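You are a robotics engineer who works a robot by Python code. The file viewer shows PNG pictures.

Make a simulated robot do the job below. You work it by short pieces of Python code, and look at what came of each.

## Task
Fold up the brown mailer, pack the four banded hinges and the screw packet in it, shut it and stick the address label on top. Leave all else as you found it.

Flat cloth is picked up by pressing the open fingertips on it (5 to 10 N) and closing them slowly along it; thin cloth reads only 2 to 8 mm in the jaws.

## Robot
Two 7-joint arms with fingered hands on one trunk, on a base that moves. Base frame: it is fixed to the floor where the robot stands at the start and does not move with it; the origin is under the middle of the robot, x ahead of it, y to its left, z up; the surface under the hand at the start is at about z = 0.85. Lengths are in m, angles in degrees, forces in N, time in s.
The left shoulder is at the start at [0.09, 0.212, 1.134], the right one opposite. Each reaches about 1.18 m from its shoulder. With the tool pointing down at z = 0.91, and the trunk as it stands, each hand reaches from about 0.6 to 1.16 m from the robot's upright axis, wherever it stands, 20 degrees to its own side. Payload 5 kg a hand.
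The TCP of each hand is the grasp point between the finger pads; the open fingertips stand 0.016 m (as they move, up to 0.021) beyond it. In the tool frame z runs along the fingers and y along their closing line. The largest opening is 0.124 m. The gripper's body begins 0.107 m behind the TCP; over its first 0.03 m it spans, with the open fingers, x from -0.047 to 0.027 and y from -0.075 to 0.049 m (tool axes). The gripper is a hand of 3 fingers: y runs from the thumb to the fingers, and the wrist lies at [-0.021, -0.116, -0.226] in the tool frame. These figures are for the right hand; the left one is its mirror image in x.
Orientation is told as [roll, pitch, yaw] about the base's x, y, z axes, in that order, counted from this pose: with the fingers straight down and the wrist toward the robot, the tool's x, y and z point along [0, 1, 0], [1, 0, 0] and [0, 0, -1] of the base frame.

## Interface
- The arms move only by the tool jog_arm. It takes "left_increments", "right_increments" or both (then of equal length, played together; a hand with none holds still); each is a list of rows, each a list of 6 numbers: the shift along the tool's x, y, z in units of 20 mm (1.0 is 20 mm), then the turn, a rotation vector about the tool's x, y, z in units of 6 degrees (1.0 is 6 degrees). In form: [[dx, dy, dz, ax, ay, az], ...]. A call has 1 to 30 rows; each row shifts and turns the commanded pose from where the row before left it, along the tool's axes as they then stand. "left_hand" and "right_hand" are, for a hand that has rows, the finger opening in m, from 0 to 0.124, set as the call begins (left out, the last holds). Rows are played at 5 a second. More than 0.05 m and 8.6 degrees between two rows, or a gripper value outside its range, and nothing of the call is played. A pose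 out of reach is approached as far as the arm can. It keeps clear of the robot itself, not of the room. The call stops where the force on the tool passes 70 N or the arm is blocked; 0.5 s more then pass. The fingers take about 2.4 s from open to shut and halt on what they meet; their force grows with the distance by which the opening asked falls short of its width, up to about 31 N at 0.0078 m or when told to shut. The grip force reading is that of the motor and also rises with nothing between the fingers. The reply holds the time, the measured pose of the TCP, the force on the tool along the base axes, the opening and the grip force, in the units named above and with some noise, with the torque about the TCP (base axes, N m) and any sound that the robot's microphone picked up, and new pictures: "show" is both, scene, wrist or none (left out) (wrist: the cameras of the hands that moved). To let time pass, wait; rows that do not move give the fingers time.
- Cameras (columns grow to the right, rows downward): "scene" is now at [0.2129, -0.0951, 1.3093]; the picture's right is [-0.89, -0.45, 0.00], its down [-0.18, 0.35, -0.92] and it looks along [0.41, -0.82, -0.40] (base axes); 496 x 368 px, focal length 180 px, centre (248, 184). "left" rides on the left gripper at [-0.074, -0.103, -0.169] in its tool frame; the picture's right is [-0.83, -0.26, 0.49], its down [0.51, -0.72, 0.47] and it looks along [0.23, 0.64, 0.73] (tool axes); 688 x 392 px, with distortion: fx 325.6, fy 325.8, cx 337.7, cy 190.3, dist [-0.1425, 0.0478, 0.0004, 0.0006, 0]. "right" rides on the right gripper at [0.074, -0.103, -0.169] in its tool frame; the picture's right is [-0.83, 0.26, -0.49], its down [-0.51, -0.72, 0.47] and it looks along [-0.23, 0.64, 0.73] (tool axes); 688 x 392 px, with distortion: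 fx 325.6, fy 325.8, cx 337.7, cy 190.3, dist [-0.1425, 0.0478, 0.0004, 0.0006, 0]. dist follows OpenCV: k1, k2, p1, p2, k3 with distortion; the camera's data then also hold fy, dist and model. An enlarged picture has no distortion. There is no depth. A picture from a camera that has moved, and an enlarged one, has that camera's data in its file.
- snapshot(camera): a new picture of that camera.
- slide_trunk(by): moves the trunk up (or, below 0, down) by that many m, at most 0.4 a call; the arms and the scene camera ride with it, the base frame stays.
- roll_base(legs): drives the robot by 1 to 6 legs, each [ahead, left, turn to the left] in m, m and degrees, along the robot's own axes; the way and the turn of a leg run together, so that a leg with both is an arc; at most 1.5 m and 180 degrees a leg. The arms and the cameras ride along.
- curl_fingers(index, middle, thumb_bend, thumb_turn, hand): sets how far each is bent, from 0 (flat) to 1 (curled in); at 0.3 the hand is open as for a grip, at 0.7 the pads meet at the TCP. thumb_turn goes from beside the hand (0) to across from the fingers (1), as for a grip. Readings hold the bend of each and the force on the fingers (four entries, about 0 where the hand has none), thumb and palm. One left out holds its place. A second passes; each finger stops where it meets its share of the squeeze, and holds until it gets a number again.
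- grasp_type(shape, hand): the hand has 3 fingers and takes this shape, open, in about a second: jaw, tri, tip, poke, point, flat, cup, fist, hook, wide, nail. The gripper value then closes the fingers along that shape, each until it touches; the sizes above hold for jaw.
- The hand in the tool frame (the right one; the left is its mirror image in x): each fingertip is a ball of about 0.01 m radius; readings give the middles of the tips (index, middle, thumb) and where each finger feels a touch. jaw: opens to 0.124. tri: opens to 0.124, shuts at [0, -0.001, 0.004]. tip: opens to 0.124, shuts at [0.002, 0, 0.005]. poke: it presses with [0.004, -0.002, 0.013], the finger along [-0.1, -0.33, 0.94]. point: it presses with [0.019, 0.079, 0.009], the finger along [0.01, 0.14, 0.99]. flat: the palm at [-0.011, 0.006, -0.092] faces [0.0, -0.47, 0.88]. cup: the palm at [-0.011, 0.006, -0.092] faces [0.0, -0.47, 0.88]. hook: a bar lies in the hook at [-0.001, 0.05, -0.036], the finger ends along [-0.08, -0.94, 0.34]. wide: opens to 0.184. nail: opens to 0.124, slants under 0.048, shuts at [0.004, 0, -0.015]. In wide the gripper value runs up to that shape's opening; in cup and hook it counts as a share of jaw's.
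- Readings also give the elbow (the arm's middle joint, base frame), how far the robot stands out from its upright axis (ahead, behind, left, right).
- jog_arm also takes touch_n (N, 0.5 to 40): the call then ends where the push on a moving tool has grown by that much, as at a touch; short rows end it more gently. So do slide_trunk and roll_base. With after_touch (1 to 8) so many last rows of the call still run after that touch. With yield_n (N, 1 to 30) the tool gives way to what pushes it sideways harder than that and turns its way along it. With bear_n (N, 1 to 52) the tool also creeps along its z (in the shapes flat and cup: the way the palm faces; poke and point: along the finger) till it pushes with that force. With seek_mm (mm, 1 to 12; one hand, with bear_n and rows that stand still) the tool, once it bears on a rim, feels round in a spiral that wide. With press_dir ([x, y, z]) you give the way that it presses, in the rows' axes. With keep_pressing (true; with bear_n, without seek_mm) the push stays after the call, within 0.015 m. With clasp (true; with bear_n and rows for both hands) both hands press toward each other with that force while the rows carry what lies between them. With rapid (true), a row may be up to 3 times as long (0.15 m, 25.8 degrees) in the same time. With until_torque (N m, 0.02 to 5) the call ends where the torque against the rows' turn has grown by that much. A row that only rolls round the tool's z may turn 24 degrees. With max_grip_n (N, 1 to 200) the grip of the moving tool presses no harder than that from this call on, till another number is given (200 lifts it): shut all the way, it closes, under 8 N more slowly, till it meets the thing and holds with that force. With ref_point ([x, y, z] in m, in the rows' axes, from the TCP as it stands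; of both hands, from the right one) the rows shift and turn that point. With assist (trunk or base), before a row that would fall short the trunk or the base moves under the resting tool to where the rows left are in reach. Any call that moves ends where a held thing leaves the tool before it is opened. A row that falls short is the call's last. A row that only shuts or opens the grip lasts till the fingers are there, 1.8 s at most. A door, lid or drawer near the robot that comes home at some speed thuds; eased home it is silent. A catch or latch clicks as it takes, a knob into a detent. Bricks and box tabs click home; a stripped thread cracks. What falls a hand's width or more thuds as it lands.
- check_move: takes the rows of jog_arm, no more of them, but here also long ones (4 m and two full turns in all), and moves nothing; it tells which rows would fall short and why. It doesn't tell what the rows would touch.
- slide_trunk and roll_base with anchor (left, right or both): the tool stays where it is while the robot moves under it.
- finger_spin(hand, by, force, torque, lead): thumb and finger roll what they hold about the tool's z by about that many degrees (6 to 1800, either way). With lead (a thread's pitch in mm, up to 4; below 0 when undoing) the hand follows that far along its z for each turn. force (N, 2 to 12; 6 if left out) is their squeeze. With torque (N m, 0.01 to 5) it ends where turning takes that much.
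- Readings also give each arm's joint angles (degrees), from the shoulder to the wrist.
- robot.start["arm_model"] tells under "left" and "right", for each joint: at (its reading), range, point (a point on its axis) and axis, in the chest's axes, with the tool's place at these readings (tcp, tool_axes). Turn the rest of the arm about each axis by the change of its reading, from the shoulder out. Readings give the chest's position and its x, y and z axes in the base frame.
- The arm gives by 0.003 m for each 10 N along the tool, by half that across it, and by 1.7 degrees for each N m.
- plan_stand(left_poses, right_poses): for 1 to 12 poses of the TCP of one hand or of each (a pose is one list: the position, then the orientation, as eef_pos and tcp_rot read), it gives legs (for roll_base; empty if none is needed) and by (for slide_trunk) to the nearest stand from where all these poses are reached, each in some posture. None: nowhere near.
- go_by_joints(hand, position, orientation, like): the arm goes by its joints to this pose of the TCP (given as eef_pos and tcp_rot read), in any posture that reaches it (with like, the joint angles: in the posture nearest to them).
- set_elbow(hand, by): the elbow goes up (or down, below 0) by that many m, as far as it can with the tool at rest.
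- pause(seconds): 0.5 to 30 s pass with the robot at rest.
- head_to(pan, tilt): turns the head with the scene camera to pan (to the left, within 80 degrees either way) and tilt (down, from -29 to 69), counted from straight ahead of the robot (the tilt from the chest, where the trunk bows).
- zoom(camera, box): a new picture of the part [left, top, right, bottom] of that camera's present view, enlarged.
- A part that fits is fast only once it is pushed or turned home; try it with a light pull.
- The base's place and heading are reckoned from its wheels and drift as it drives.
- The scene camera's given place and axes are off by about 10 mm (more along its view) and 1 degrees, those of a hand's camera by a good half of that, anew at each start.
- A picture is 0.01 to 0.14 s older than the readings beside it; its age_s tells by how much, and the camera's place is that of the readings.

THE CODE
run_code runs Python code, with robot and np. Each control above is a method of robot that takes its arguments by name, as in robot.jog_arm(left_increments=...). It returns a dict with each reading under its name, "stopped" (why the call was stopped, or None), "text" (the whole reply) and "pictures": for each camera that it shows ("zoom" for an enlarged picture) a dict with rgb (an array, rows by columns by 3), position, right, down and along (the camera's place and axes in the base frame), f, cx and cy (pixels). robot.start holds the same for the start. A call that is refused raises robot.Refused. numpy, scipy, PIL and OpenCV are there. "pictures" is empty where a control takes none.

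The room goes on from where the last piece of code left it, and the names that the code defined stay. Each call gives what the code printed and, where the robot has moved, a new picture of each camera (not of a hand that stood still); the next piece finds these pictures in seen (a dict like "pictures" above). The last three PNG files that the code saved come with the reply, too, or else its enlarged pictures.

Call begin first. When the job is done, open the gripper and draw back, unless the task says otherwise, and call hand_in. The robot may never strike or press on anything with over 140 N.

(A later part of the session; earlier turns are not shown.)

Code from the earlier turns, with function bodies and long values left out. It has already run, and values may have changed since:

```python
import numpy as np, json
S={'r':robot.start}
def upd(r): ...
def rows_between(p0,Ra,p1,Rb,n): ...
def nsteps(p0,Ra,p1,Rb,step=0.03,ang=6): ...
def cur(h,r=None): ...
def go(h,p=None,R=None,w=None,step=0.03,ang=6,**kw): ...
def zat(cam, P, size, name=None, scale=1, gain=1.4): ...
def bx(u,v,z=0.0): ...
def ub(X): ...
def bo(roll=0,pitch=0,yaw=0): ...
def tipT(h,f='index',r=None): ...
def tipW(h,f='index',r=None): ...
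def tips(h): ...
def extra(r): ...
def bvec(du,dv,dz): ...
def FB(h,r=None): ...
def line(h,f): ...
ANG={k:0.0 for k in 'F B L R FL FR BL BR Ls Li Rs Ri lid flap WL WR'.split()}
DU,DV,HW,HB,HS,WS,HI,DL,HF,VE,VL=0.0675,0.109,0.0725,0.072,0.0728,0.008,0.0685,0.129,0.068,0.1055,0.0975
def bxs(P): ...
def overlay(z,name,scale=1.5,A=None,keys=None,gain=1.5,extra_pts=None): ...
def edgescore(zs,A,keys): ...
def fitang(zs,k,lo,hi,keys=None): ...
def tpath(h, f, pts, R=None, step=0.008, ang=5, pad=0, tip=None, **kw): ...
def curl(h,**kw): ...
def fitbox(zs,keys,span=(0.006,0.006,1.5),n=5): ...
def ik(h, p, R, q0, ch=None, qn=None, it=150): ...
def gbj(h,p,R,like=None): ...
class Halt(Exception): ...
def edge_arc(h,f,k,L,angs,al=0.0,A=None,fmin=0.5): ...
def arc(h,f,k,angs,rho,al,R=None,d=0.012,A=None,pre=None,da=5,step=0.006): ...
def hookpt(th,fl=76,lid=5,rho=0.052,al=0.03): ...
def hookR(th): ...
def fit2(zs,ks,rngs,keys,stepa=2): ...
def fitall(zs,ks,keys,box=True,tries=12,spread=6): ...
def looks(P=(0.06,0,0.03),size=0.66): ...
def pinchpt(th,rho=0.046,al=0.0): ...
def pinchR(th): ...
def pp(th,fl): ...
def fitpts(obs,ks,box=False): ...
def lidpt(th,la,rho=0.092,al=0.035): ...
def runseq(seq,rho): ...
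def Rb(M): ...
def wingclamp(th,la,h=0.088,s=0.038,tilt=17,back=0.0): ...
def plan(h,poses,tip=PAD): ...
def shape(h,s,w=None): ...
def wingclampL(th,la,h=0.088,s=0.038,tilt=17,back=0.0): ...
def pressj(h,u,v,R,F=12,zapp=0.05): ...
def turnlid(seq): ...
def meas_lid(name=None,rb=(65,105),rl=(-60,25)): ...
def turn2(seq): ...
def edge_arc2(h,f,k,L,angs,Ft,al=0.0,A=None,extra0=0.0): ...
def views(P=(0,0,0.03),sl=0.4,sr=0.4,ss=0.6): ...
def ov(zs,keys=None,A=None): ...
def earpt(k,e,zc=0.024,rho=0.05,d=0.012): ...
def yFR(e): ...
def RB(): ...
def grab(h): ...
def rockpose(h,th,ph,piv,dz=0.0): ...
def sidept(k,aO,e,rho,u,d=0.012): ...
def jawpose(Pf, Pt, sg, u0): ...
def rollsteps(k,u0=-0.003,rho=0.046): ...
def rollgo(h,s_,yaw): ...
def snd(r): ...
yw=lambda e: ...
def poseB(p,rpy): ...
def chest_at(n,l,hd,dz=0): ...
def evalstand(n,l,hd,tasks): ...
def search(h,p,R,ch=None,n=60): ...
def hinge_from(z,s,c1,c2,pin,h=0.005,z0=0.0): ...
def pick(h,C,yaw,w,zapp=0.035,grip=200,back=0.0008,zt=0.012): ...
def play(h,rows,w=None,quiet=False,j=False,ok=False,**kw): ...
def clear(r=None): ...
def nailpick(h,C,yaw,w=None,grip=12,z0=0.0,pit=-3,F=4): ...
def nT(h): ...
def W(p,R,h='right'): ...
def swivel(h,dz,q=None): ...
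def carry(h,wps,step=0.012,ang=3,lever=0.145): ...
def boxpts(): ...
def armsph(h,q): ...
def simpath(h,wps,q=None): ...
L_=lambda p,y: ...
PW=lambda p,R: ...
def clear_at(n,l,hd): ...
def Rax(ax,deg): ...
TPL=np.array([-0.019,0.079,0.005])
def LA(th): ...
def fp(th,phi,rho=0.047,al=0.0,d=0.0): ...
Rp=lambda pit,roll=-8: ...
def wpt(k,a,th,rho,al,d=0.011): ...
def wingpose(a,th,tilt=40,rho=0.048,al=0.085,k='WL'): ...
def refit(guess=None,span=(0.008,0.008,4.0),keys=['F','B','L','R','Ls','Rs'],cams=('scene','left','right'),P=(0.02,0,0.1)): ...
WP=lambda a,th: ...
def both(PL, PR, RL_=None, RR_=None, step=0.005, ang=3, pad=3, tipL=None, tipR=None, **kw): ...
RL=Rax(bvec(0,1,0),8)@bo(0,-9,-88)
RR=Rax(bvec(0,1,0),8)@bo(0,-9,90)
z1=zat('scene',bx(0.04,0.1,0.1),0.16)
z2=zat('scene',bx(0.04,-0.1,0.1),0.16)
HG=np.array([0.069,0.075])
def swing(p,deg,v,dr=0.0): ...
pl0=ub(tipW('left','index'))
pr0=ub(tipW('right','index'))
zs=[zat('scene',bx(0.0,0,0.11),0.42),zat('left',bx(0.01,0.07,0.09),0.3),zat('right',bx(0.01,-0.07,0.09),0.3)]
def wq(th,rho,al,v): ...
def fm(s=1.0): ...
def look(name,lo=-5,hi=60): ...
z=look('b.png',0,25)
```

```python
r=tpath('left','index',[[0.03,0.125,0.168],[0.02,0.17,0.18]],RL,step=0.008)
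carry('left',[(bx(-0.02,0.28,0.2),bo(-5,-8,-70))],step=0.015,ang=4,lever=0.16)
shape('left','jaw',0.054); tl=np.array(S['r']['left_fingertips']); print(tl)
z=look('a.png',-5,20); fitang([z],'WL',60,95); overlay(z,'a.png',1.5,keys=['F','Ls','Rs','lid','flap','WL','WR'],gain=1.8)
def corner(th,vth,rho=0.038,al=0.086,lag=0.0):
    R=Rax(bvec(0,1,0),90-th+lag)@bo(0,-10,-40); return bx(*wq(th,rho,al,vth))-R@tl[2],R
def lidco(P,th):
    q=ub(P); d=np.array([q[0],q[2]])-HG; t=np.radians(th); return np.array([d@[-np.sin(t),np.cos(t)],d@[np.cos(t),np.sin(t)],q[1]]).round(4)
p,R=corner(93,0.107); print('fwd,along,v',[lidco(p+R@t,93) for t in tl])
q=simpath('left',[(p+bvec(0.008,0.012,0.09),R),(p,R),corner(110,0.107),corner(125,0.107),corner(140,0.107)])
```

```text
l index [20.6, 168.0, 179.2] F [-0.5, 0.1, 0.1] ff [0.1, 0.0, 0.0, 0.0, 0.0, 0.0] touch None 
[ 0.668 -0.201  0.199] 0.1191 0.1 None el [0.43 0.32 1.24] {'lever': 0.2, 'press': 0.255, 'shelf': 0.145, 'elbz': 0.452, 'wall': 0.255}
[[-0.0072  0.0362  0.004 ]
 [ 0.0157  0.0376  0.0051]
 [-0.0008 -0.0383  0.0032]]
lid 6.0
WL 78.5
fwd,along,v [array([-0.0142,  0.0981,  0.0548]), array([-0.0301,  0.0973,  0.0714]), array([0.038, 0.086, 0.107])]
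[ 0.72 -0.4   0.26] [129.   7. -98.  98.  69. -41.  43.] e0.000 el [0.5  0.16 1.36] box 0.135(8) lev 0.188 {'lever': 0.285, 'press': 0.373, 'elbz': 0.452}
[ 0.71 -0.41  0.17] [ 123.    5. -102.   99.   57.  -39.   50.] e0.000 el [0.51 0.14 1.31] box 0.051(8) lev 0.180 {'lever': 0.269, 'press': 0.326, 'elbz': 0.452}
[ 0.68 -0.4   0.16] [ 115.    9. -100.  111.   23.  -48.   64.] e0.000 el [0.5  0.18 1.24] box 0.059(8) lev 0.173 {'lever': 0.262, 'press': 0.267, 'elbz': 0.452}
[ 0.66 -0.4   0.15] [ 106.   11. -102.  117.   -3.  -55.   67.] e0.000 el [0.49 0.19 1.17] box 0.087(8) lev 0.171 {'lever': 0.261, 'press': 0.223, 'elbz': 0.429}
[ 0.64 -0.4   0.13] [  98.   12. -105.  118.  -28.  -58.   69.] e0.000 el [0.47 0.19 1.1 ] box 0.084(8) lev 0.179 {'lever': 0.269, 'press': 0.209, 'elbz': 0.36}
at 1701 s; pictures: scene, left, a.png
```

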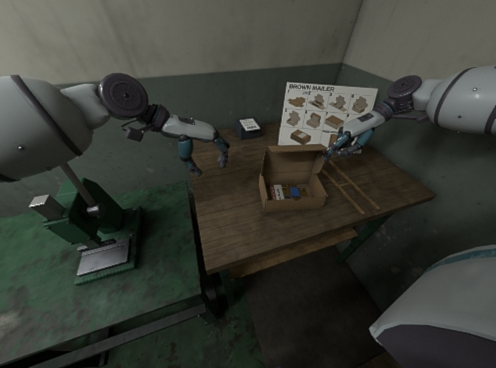

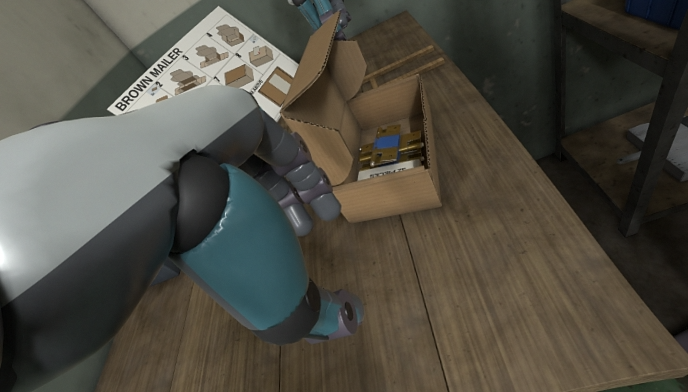

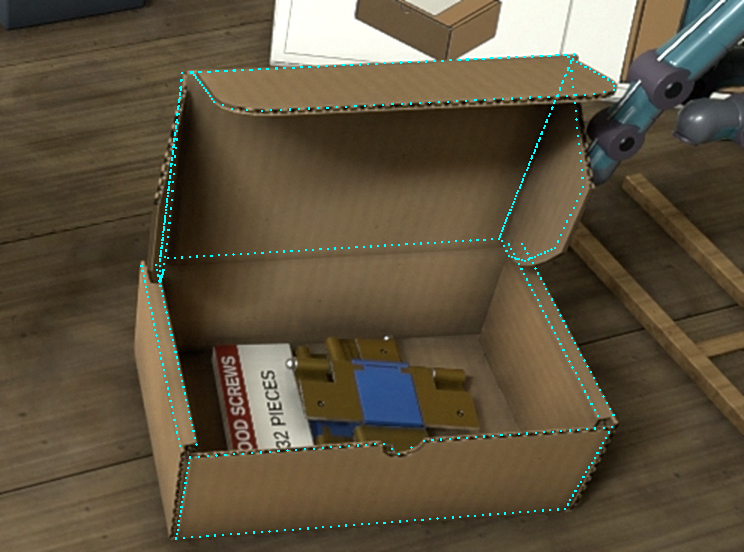

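```python
p,R=corner(94,0.128,0.03)
carry('left',[(bx(0.02,0.2,0.27),bo(-2,-10,-50)),(p+bvec(0,0,0.09),R)],step=0.018,ang=4,lever=0.16)
r=go('left',p,R,step=0.008,touch_n=2.5,quiet=True); print(r['stopped']); tips('left')
def duo(wL,PR,step=0.004,ang=2,pad=3,**kw):
    tr=tipT('right'); sl,sr=cur('left'),cur('right'); a=[];b=[]
    for wl,pr in zip(wL,PR):
        wr=(bx(*pr)-RR@tr,RR); n=max(nsteps(*sl,*wl,step,ang),nsteps(*sr,*wr,step,ang))
        a+=rows_between(*sl,*wl,n); b+=rows_between(*sr,*wr,n); sl,sr=wl,wr
    a+=[[0]*6]*pad; b+=[[0]*6]*pad; assert len(a)<=30,len(a)
    r=upd(robot.jog_arm(left_increments=[[float(x) for x in w] for w in a],right_increments=[[float(x) for x in w] for w in b],**kw)); extra(r)
    line('left','thumb'); line('right','index'); print('    ',clear(),r['stopped']); return r
r=duo([corner(94,0.116,0.036),corner(94,0.1055,0.04)],[wq(94,0.038,0.09,-0.107),wq(94,0.04,0.088,-0.1045)],step=0.003); tips('left')
z=look('a.png',-5,20); fitang([z],'WL',85,115); fitang([z],'WR',80,110); overlay(z,'a.png',1.5,keys=['F','Ls','Rs','lid','flap','WL','WR'],gain=1.8)
z=zat('left',bx(0.03,0.08,0.12),0.3); overlay(z,'b.png',1.2,keys=['F','Ls','Rs','lid','flap','WL','WR'],gain=1.8)
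```

```text
[ 0.698 -0.286  0.269] 0.0542 0.0 None el [0.46 0.26 1.34] {'lever': 0.256, 'press': 0.34, 'shelf': 0.147, 'elbz': 0.452, 'wall': 0.255}
[ 0.718 -0.39   0.262] 0.0542 0.0 None el [0.5  0.16 1.36] {'lever': 0.283, 'press': 0.367, 'shelf': 0.147, 'elbz': 0.451, 'wall': 0.255}
None
   left tips(box mm): [[82.9, 78.0, 175.6], [99.0, 94.4, 175.9], [32.0, 130.5, 159.9]] ff [0.0, 0.0, 0.1, 0.0, 0.1, 0.1] bend [0.53, 0.52, 0.52, 1.0]
   l thumb [24.1, 104.2, 155.0] F [0.6, 1.2, -0.0] ff [0.2, 0.0, 0.1, 0.0, 1.3, 0.1] touch [None, None, [-0.0069, -0.0318, 0.0049]] 
   r index [24.2, -105.1, 159.8] F [-0.2, -1.0, -0.1] ff [1.4, 0.0, 0.0, 0.1, 0.1, 0.0] touch [[0.0144, 0.0861, -0.003], None, None] 
     {'lever': 0.263, 'press': 0.309, 'shelf': 0.147, 'elbz': 0.449, 'wall': 0.257} None
   left tips(box mm): [[74.4, 52.3, 172.4], [90.4, 68.8, 172.6], [24.1, 104.2, 155.0]] ff [0.2, 0.0, 0.1, 0.0, 1.3, 0.1] bend [0.53, 0.52, 0.52, 1.0]
lid 6.5
WL 95.5
WR 95.0
at 1712 s; pictures: scene, right, left, a.png, b.png
```

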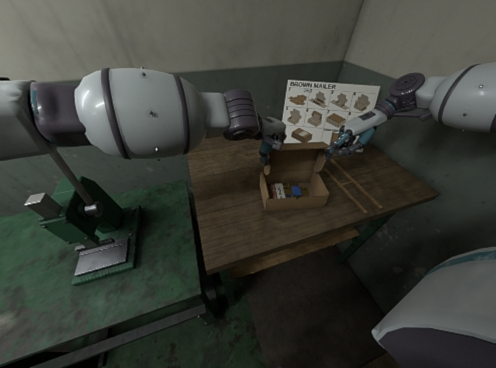

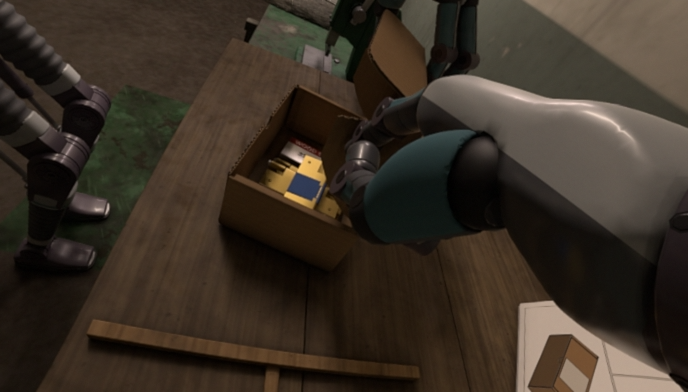

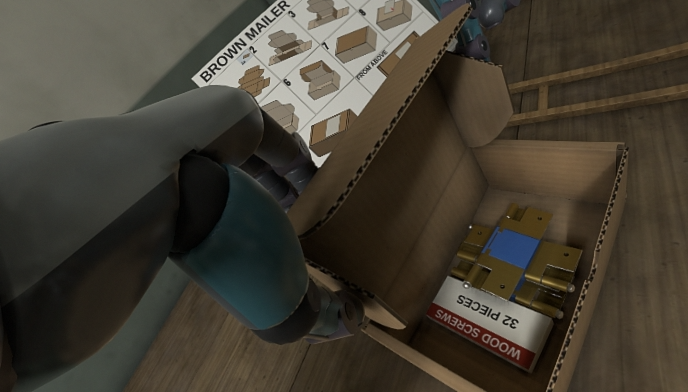

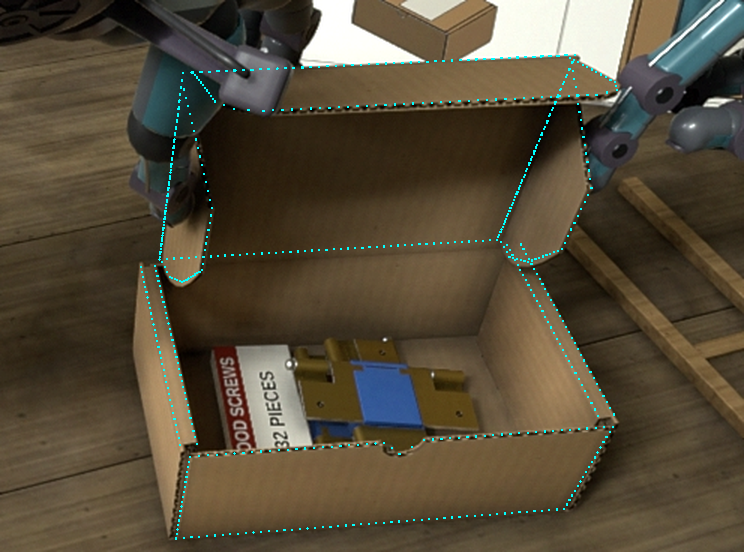

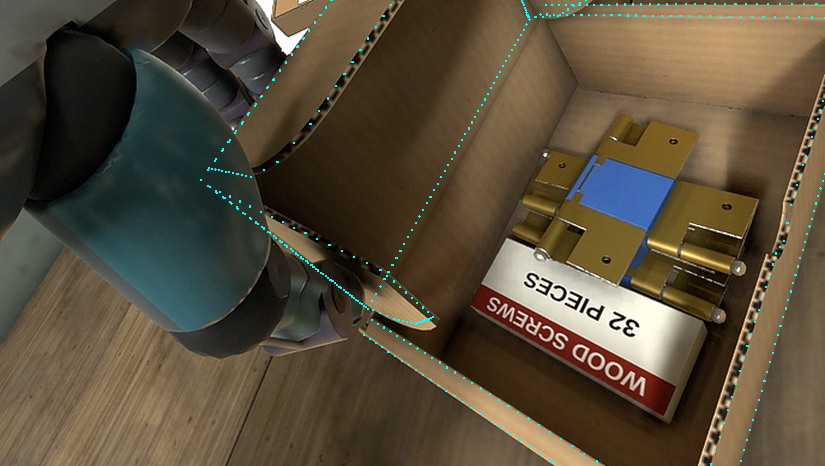

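```python
ths=(98,103,109,115)
r=duo([corner(t,0.1045,0.04) for t in ths],[wq(t,0.04,0.088,-0.104) for t in ths],step=0.004,ang=2,touch_n=4); print(r['left_finger forces'])
z=look('a.png',15,40)
z=zat('left',bx(0.02,0.02,0.09),0.35); overlay(z,'b.png',1.3,keys=[],gain=1.9)
z=zat('scene',bx(0.03,-0.1,0.09),0.16); overlay(z,'c.png',1.3,keys=[],gain=1.9)
```

```text
l thumb [-3.7, 104.7, 137.8] F [1.3, 1.5, 1.3] ff [1.6, 0.0, 0.0, 0.0, 1.1, 0.0] touch [[-0.0139, 0.03, 0.0039], None, [-0.0076, -0.0314, 0.0045]] 
   r index [-5.6, -103.2, 138.1] F [-0.2, -0.9, 0.1] ff [1.3, 0.0, 0.0, 0.0, 0.0, 0.0] touch [[0.0138, 0.0859, -0.0028], None, None] 
     {'lever': 0.256, 'press': 0.239, 'shelf': 0.14, 'elbz': 0.467, 'wall': 0.261} None
[1.6, 0.0, 0.0, 0.0, 1.1, 0.0]
lid 25.5
at 1715 s; pictures: scene, right, left, a.png, b.png, c.png
```

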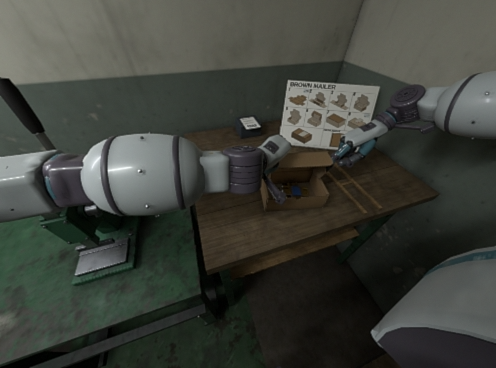

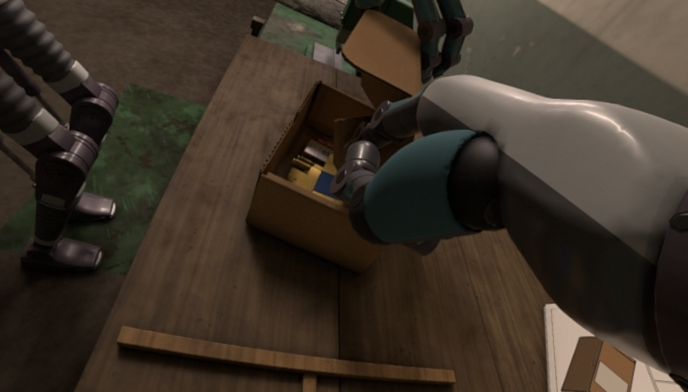

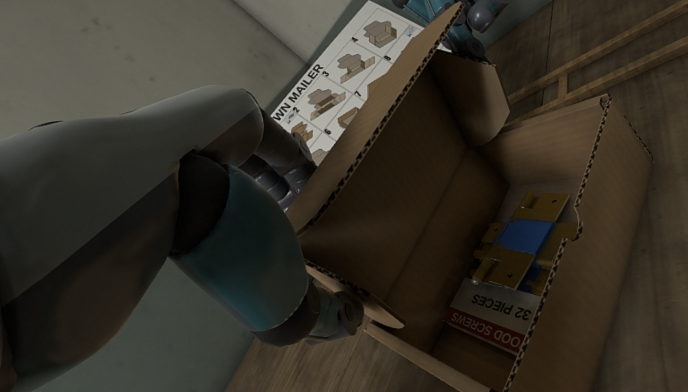

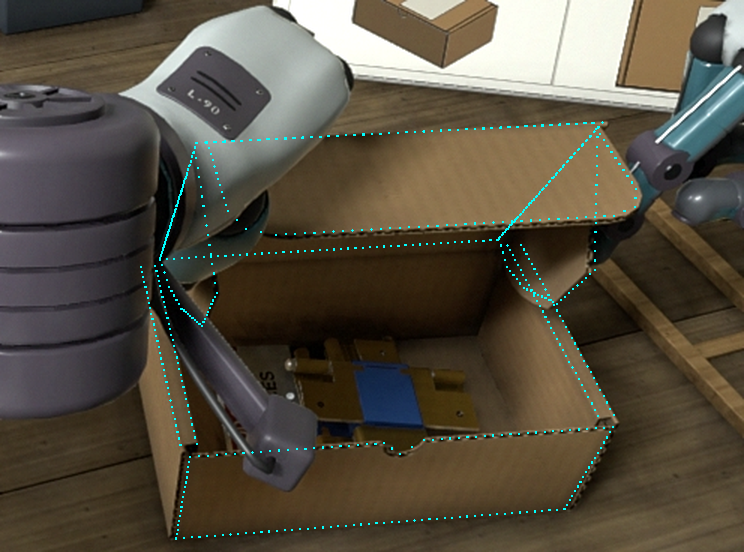

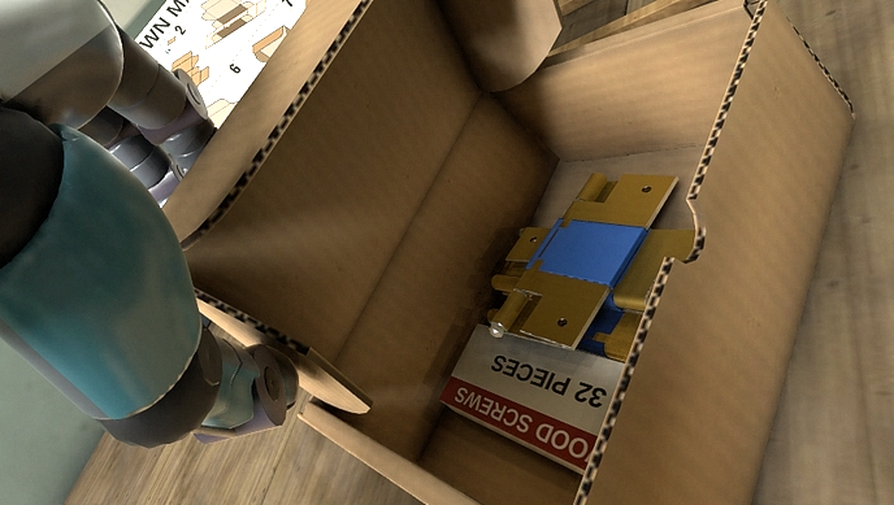

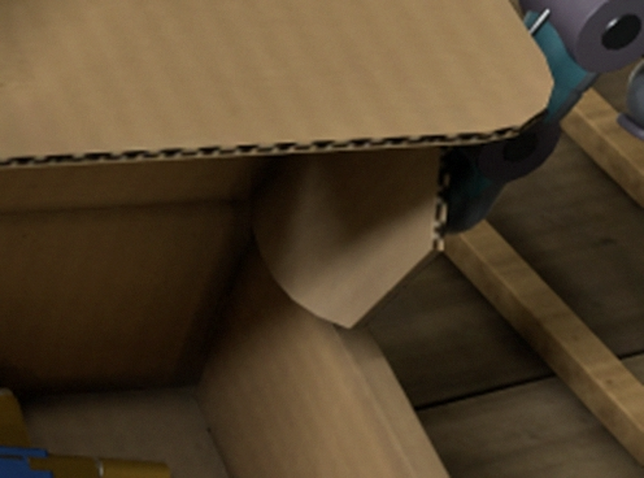

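```python
ths=(121,127,133,140)
r=duo([corner(t,0.1048,0.04,lag=(t-115)*0.3) for t in ths],[wq(t,0.04,0.088,-0.1045) for t in ths],step=0.004,ang=2,touch_n=4); print(r['left_finger forces'])
z=look('a.png',35,60)
z=zat('left',bx(0.0,0.0,0.09),0.35); overlay(z,'b.png',1.3,keys=[],gain=1.9)
z=zat('right',bx(-0.02,-0.05,0.09),0.3); overlay(z,'c.png',1.3,keys=[],gain=1.7)
```

```text
l thumb [-21.4, 106.1, 100.8] F [1.5, 1.2, 2.6] ff [3.3, 0.0, 0.0, 0.1, 0.9, 0.0] touch [[-0.0141, 0.0315, 0.0035], None, [-0.0078, -0.0316, 0.0035]] 
   r index [-23.5, -101.8, 99.2] F [-0.2, -0.8, -0.1] ff [1.0, 0.1, 0.0, 0.0, 0.0, 0.1] touch [[0.0137, 0.0873, 0.0084], None, None] 
     {'lever': 0.26, 'press': 0.203, 'shelf': 0.139, 'elbz': 0.372, 'wall': 0.261} None
[3.3, 0.0, 0.0, 0.1, 0.9, 0.0]
lid 49.5
at 1718 s; pictures: scene, right, left, a.png, b.png, c.png
```

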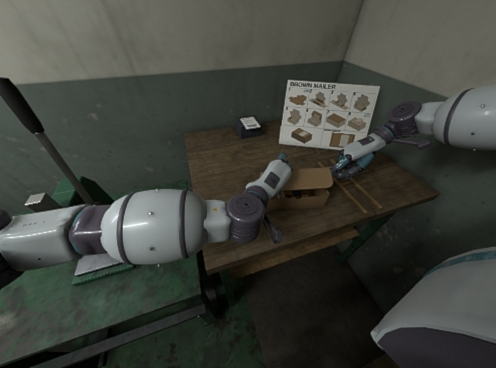

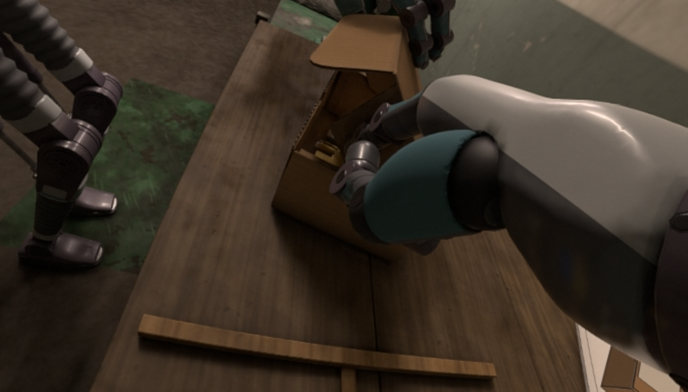

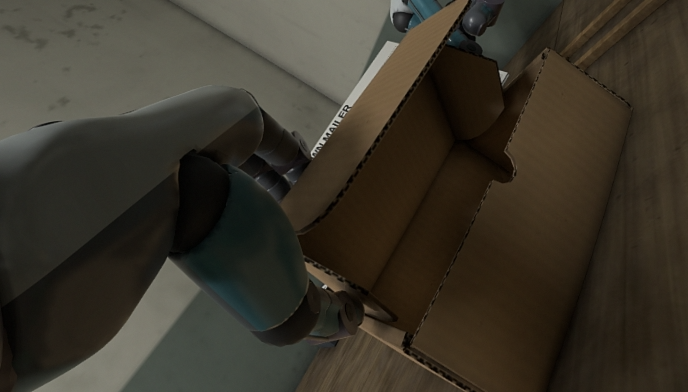

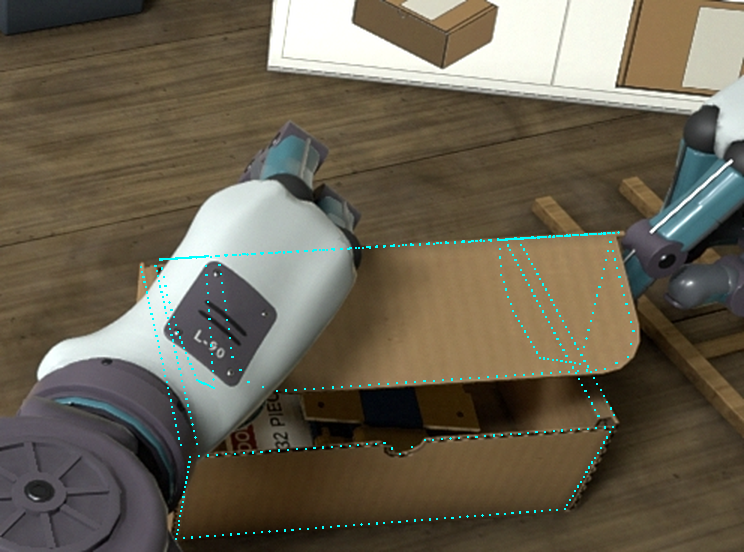

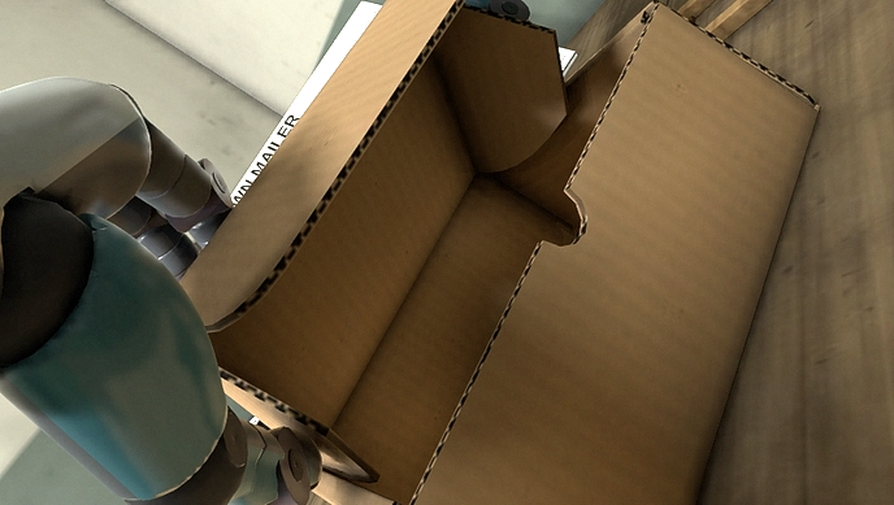

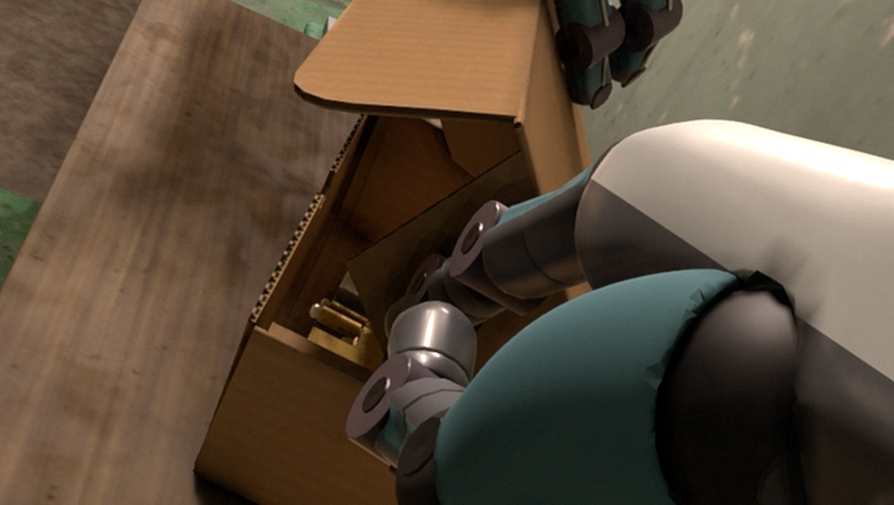

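```python
RT2=Rax(bvec(0,1,0),18)@bo(0,-6,90)
r=tpath('right','index',[[-0.022,-0.115,0.102],[-0.015,-0.13,0.12]],RR,step=0.005,pad=2); print('left',S['r']['left_finger forces'])
r=tpath('right','index',[[0.04,-0.125,0.155],[0.062,-0.03,0.145],wq(138,-0.022,0.045,-0.025)],RT2,step=0.012,ang=3); print(clear())
r=tpath('right','index',[wq(138,-0.004,0.045,-0.025)],RT2,step=0.002,touch_n=2); r=fm(); print(lidco(tipW('right','index'),138),r['left_finger forces'],lidco(tipW('left','index'),138))
z=look('a.png',35,60)
```

```text
r index [-15.7, -130.1, 122.6] F [-0.1, -0.0, -0.1] ff [0.1, 0.0, 0.0, 0.1, 0.0, 0.0] touch None 
left [1.9, 0.0, 0.0, 0.0, 0.7, 0.0]
   r index [51.8, -24.3, 121.3] F [-0.4, 0.0, -0.4] ff [0.0, 0.0, 0.0, 0.1, 0.0, 0.1] touch None 
{'lever': 0.264, 'press': 0.208, 'shelf': 0.18, 'elbz': 0.361, 'wall': 0.288}
   r index [42.7, -26.5, 112.9] F [0.4, -0.5, 0.4] ff [0.6, 0.0, 0.0, 0.0, 0.0, 0.0] touch [[0.0236, 0.0807, 0.0079], None, None] STOP
   STOPPED: stopped in row 9 (right hand): the force on the tool changed by as much as was asked; the commanded pose now lies on the row's line, as far along as the tool got
   mean F L [-0.05  0.42  0.94] 1.0  R [ 0.71 -0.15  0.7 ] 0.9
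[-0.0107  0.0447 -0.0268] [1.0, 0.1, 0.0, 0.0, 0.9, 0.0] [-0.0094  0.0895  0.0542]
lid 50.5
at 1728 s; pictures: scene, right, a.png
```

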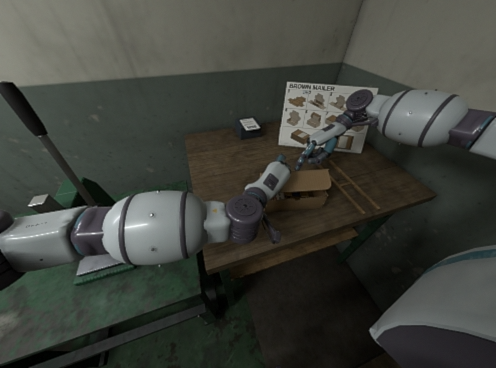

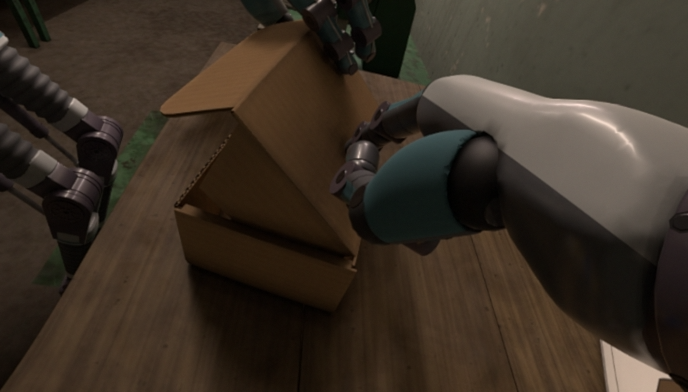

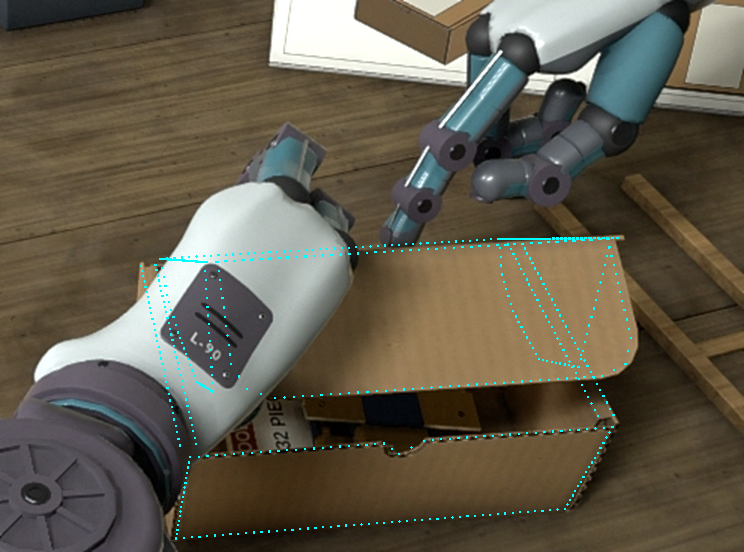

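```python
p,R=cur('left')
r=go('left',p+bvec(0.006,0.022,0.008),R,step=0.004,quiet=True); line('right','index')
r=go('left',p+bvec(0.01,0.09,0.05),R,step=0.01,quiet=True)
carry('left',[(bx(-0.1,0.24,0.17),bo(0,-35,-45))],step=0.015,ang=4,lever=0.16)
shape('left','point'); line('right','index')
zs=[zat('scene',bx(0,0,0.1),0.42),zat('left',bx(-0.02,0,0.09),0.4),zat('right',bx(-0.03,-0.05,0.09),0.3)]
ANG.update({'WL':90,'WR':90}); fitbox(zs,['F','L','R','Ls','Rs'],span=(0.003,0.003,1.5),n=4); fitang(zs,'lid',40,60,['lid']); fitang(zs,'flap',55,80); fitang(zs,'F',82,93)
ov(zs,['F','L','R','Ls','Rs','lid','flap','WL','WR'])
def fq(th,phi,rho,v,d=0.0105):
    t=np.radians(th); f=np.radians(th+phi); q=HG+DL*np.array([np.cos(t),np.sin(t)])+rho*np.array([np.cos(f),np.sin(f)])+d*np.array([np.sin(f),-np.cos(f)]); return [q[0],v,q[1]]
for pit,yaw in ((-35,-25),(-40,-35),(-30,-15)):
    R=bo(0,pit,yaw); print(pit,yaw)
    simpath('left',[(bx(*fq(139,60,0.04,0.0,0.025))-R@TPL,R),(bx(*fq(139,103,0.045,0.0))-R@TPL,R),(bx(*fq(156,103,0.045,0.0))-R@TPL,R)])
```

```text
r index [43.3, -26.7, 113.4] F [0.5, 0.7, 1.7] ff [1.7, 0.1, 0.1, 0.1, 0.1, 0.0] touch [[0.0252, 0.0817, 0.0083], None, None] 
[ 0.586 -0.225  0.172] 0.0545 0.0 None el [0.36 0.39 1.22] {'lever': 0.317, 'press': 0.286, 'shelf': 0.177, 'elbz': 0.363, 'wall': 0.286}
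   r index [43.0, -25.0, 111.9] F [1.1, -0.6, 1.7] ff [2.2, 0.0, 0.0, 0.0, 0.1, 0.0] touch [[0.0252, 0.0828, 0.0078], None, None] 
BOX [0.6403, -0.481, -10.81]
lid 49.5
flap 62.0
F 87.0
-35 -25
[ 0.52 -0.41  0.13] [ 94.   8. -99. 130.  -4. -76.  80.] e0.000 el [0.47 0.16 1.08] box 0.130(8) lev 0.173 {'lever': 0.263, 'press': 0.212, 'elbz': 0.336}
[ 0.54 -0.42  0.08] [  92.    9. -102.  126.   -9.  -71.   82.] e0.000 el [0.46 0.17 1.06] box 0.101(8) lev 0.179 {'lever': 0.269, 'press': 0.218, 'elbz': 0.315}
[ 0.53 -0.41  0.04] [  89.   10. -105.  124.  -13.  -70.   83.] e0.000 el [0.45 0.17 1.03] box 0.107(8) lev 0.187 {'lever': 0.277, 'press': 0.229, 'elbz': 0.291}
-40 -35
[ 0.54 -0.41  0.12] [ 92.  15. -98. 128.  -9. -57.  77.] e0.000 el [0.44 0.21 1.06] box 0.115(8) lev 0.197 {'lever': 0.287, 'press': 0.221, 'elbz': 0.319}
[ 0.55 -0.41  0.08] [  88.   15. -100.  124.  -14.  -53.   78.] e0.000 el [0.43 0.21 1.03] box 0.090(8) lev 0.205 {'lever': 0.295, 'press': 0.234, 'elbz': 0.294}
[ 0.54 -0.41  0.04] [  85.   16. -101.  122.  -19.  -51.   79.] e0.000 el [0.41 0.22 1.01] box 0.100(8) lev 0.218 {'lever': 0.307, 'press': 0.251, 'elbz': 0.267}
-30 -15
[ 0.51 -0.42  0.14] [ 97.   1. -99. 129.   2. -92.  85.] e0.000 el [0.49 0.1  1.09] box 0.145(8) lev 0.167 {'lever': 0.257, 'press': 0.23, 'elbz': 0.353}
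[ 0.53 -0.42  0.09] [  94.    2. -102.  125.   -2.  -88.   87.] e0.000 el [0.48 0.11 1.07] box 0.113(8) lev 0.170 {'lever': 0.26, 'press': 0.229, 'elbz': 0.334}
[ 0.52 -0.42  0.05] [  92.    2. -106.  124.   -6.  -87.   88.] e0.000 el [0.47 0.11 1.05] box 0.114(8) lev 0.175 {'lever': 0.265, 'press': 0.233, 'elbz': 0.313}
at 1737 s; pictures: scene, right, left, a.png, b.png, c.png
```

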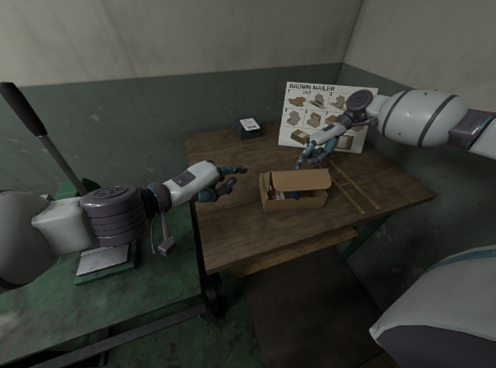

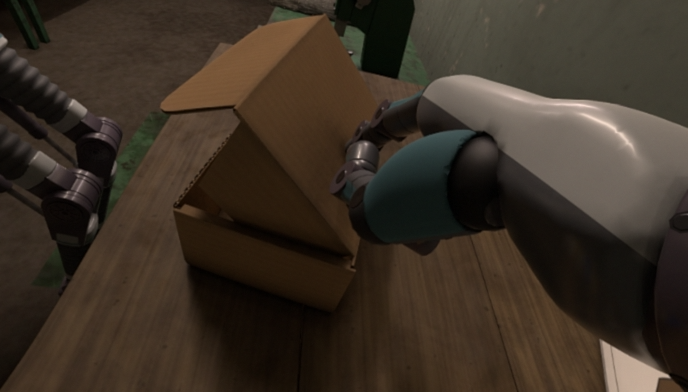

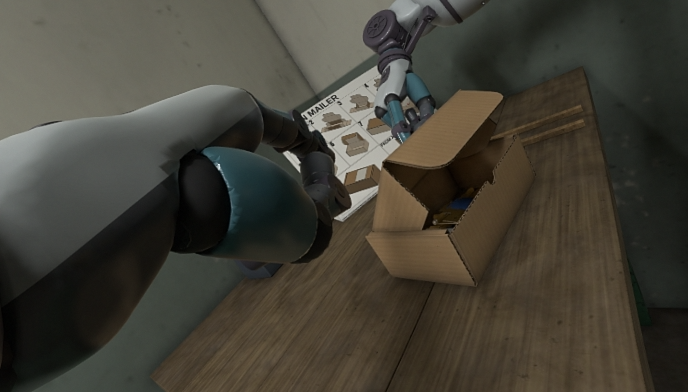

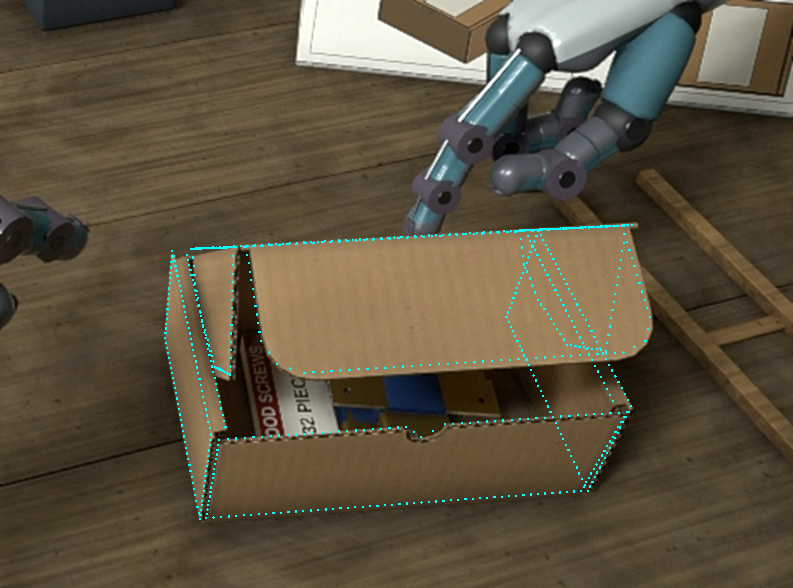

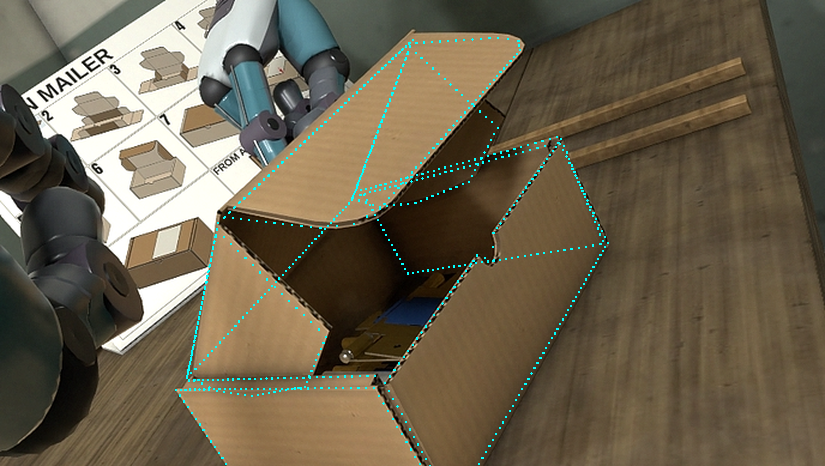

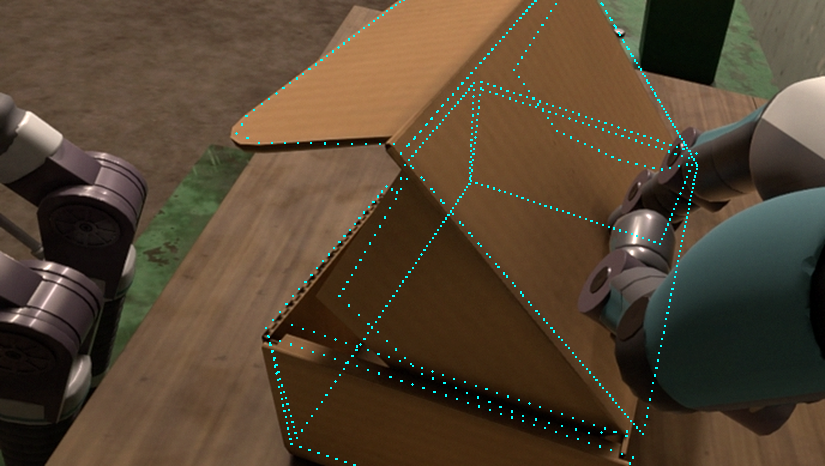

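```python
HG=np.array([0.0675,0.0752]); ANG['B']=90; ANG['lid']=LA(138)
RP=bo(0,-33,-22)
r=tpath('left','index',[[-0.1,0.06,0.2],fq(138,62,0.056,-0.005,0.035)],RP,step=0.015,ang=4); print(clear())
r=tpath('left','index',[fq(138,62,0.056,-0.005,0.012),fq(138,70,0.054,-0.005),fq(138,78,0.052,-0.005),fq(138,86,0.049,-0.005)],RP,step=0.003,pad=3); line('right','index')
def side(name='c.png',lo=130,hi=165,f0=75,f1=115):
    z=zat('right',bx(-0.045,-0.08,0.1),0.24); z2=zat('scene',bx(0,0,0.1),0.42)
    best=max((edgescore([z],{'lid':LA(t),'flap':f},['lid','flap']),t,f) for t in np.arange(lo,hi+.1,1.5) for f in np.arange(f0,f1+.1,2)); ANG['lid']=LA(best[1]); ANG['flap']=best[2]; print('lid,flap',best[1:])
    overlay(z,name,1.3,keys=['F','R','Rs','lid','flap'],gain=1.7); overlay(z2,'a.png',1.4,keys=['F','L','R','Rs','Ls','lid','flap'],gain=1.7); return z,z2
z=side(lo=132,hi=146,f0=72,f1=96)
```

```text
l index [-91.5, -7.3, 171.9] F [0.1, -0.3, 0.3] ff [0.0, 0.1, 0.1, 0.2, 0.0, 0.0] touch None 
{'lever': 0.255, 'press': 0.218, 'shelf': 0.177, 'elbz': 0.355, 'wall': 0.286}
   l index [-73.5, -4.9, 138.6] F [-2.0, 0.1, 0.6] ff [1.3, 0.0, 0.0, 0.0, 0.0, 0.0] touch [[-0.0136, 0.0865, 0.0073], None, None] 
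   r index [41.9, -24.0, 113.2] F [1.6, -0.5, 1.0] ff [1.8, 0.0, 0.0, 0.0, 0.0, 0.0] touch [[0.0246, 0.084, 0.0072], None, None] 
lid,flap (np.float64(138.0), np.float64(86.0))
at 1745 s; pictures: scene, left, c.png, a.png
```

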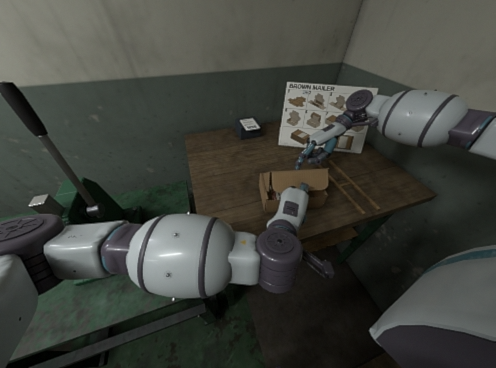

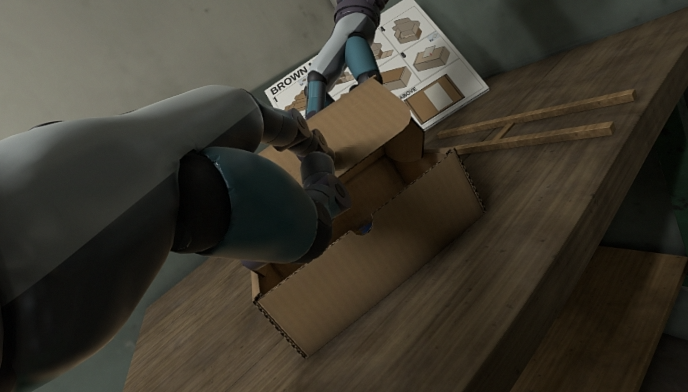

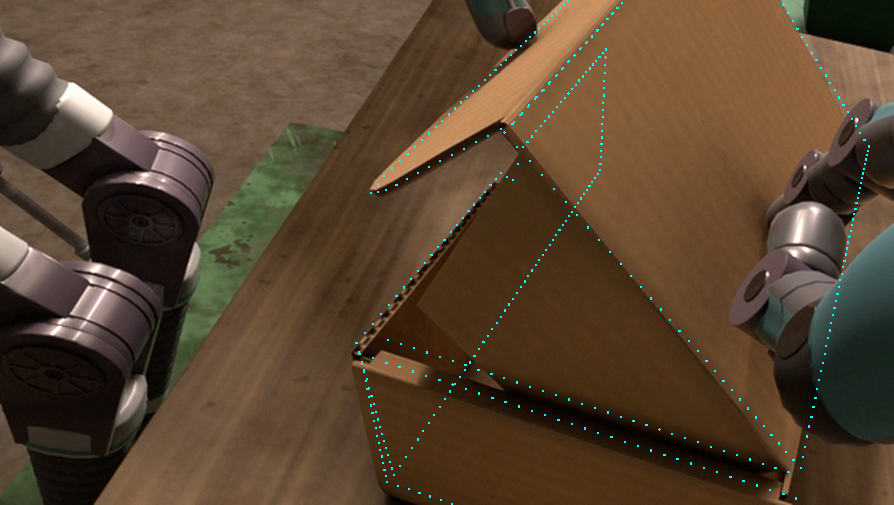

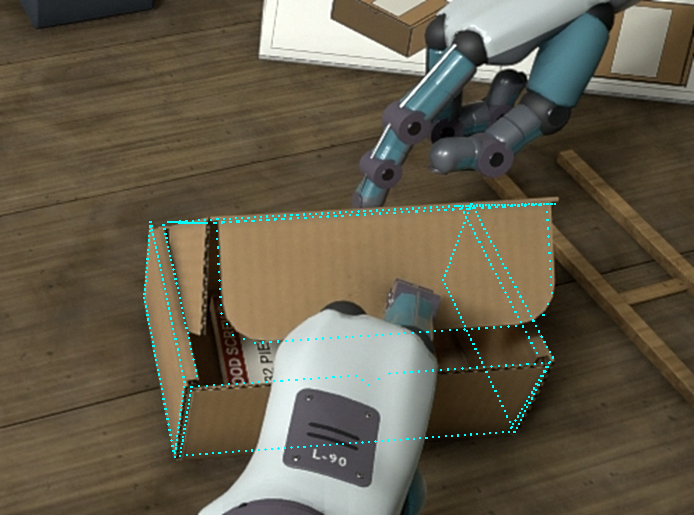

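```python
lq=lambda th,al=0.045,v=-0.025,d=0.0112: wq(th,-d,al,v)
print(lidco(tipW('right','index'),138))
r=both([fq(138,92,0.048,-0.005),fq(139,97,0.046,-0.005),fq(142,100,0.045,-0.005),fq(146,102,0.044,-0.005)],[lq(138),lq(139),lq(142),lq(146)],RP,RT2,step=0.002); fm()
z=side(lo=140,hi=152,f0=92,f1=110)
z=zat('left',bx(-0.065,-0.05,0.08),0.14); overlay(z,'b.png',1.2,keys=[],gain=1.8)
```

```text
[-0.0112  0.0445 -0.024 ]
   l index [-65.8, -3.5, 109.1] F [-2.5, 0.1, 1.5] ff [3.0, 0.0, 0.0, 0.0, 0.1, 0.1] touch [[-0.0141, 0.0857, 0.0067], None, None] 
   r index [35.7, -24.3, 109.7] F [1.8, -0.2, 1.2] ff [1.9, 0.0, 0.1, 0.1, 0.0, 0.0] touch [[0.0239, 0.081, 0.0082], None, None] 
     {'lever': 0.262, 'press': 0.219, 'shelf': 0.175, 'elbz': 0.324, 'wall': 0.285} None
   mean F L [-2.58  0.14  1.23] 2.8  R [ 1.77 -0.51  1.6 ] 1.1
lid,flap (np.float64(141.5), np.float64(92.0))
at 1750 s; pictures: scene, right, left, c.png, a.png, b.png
```

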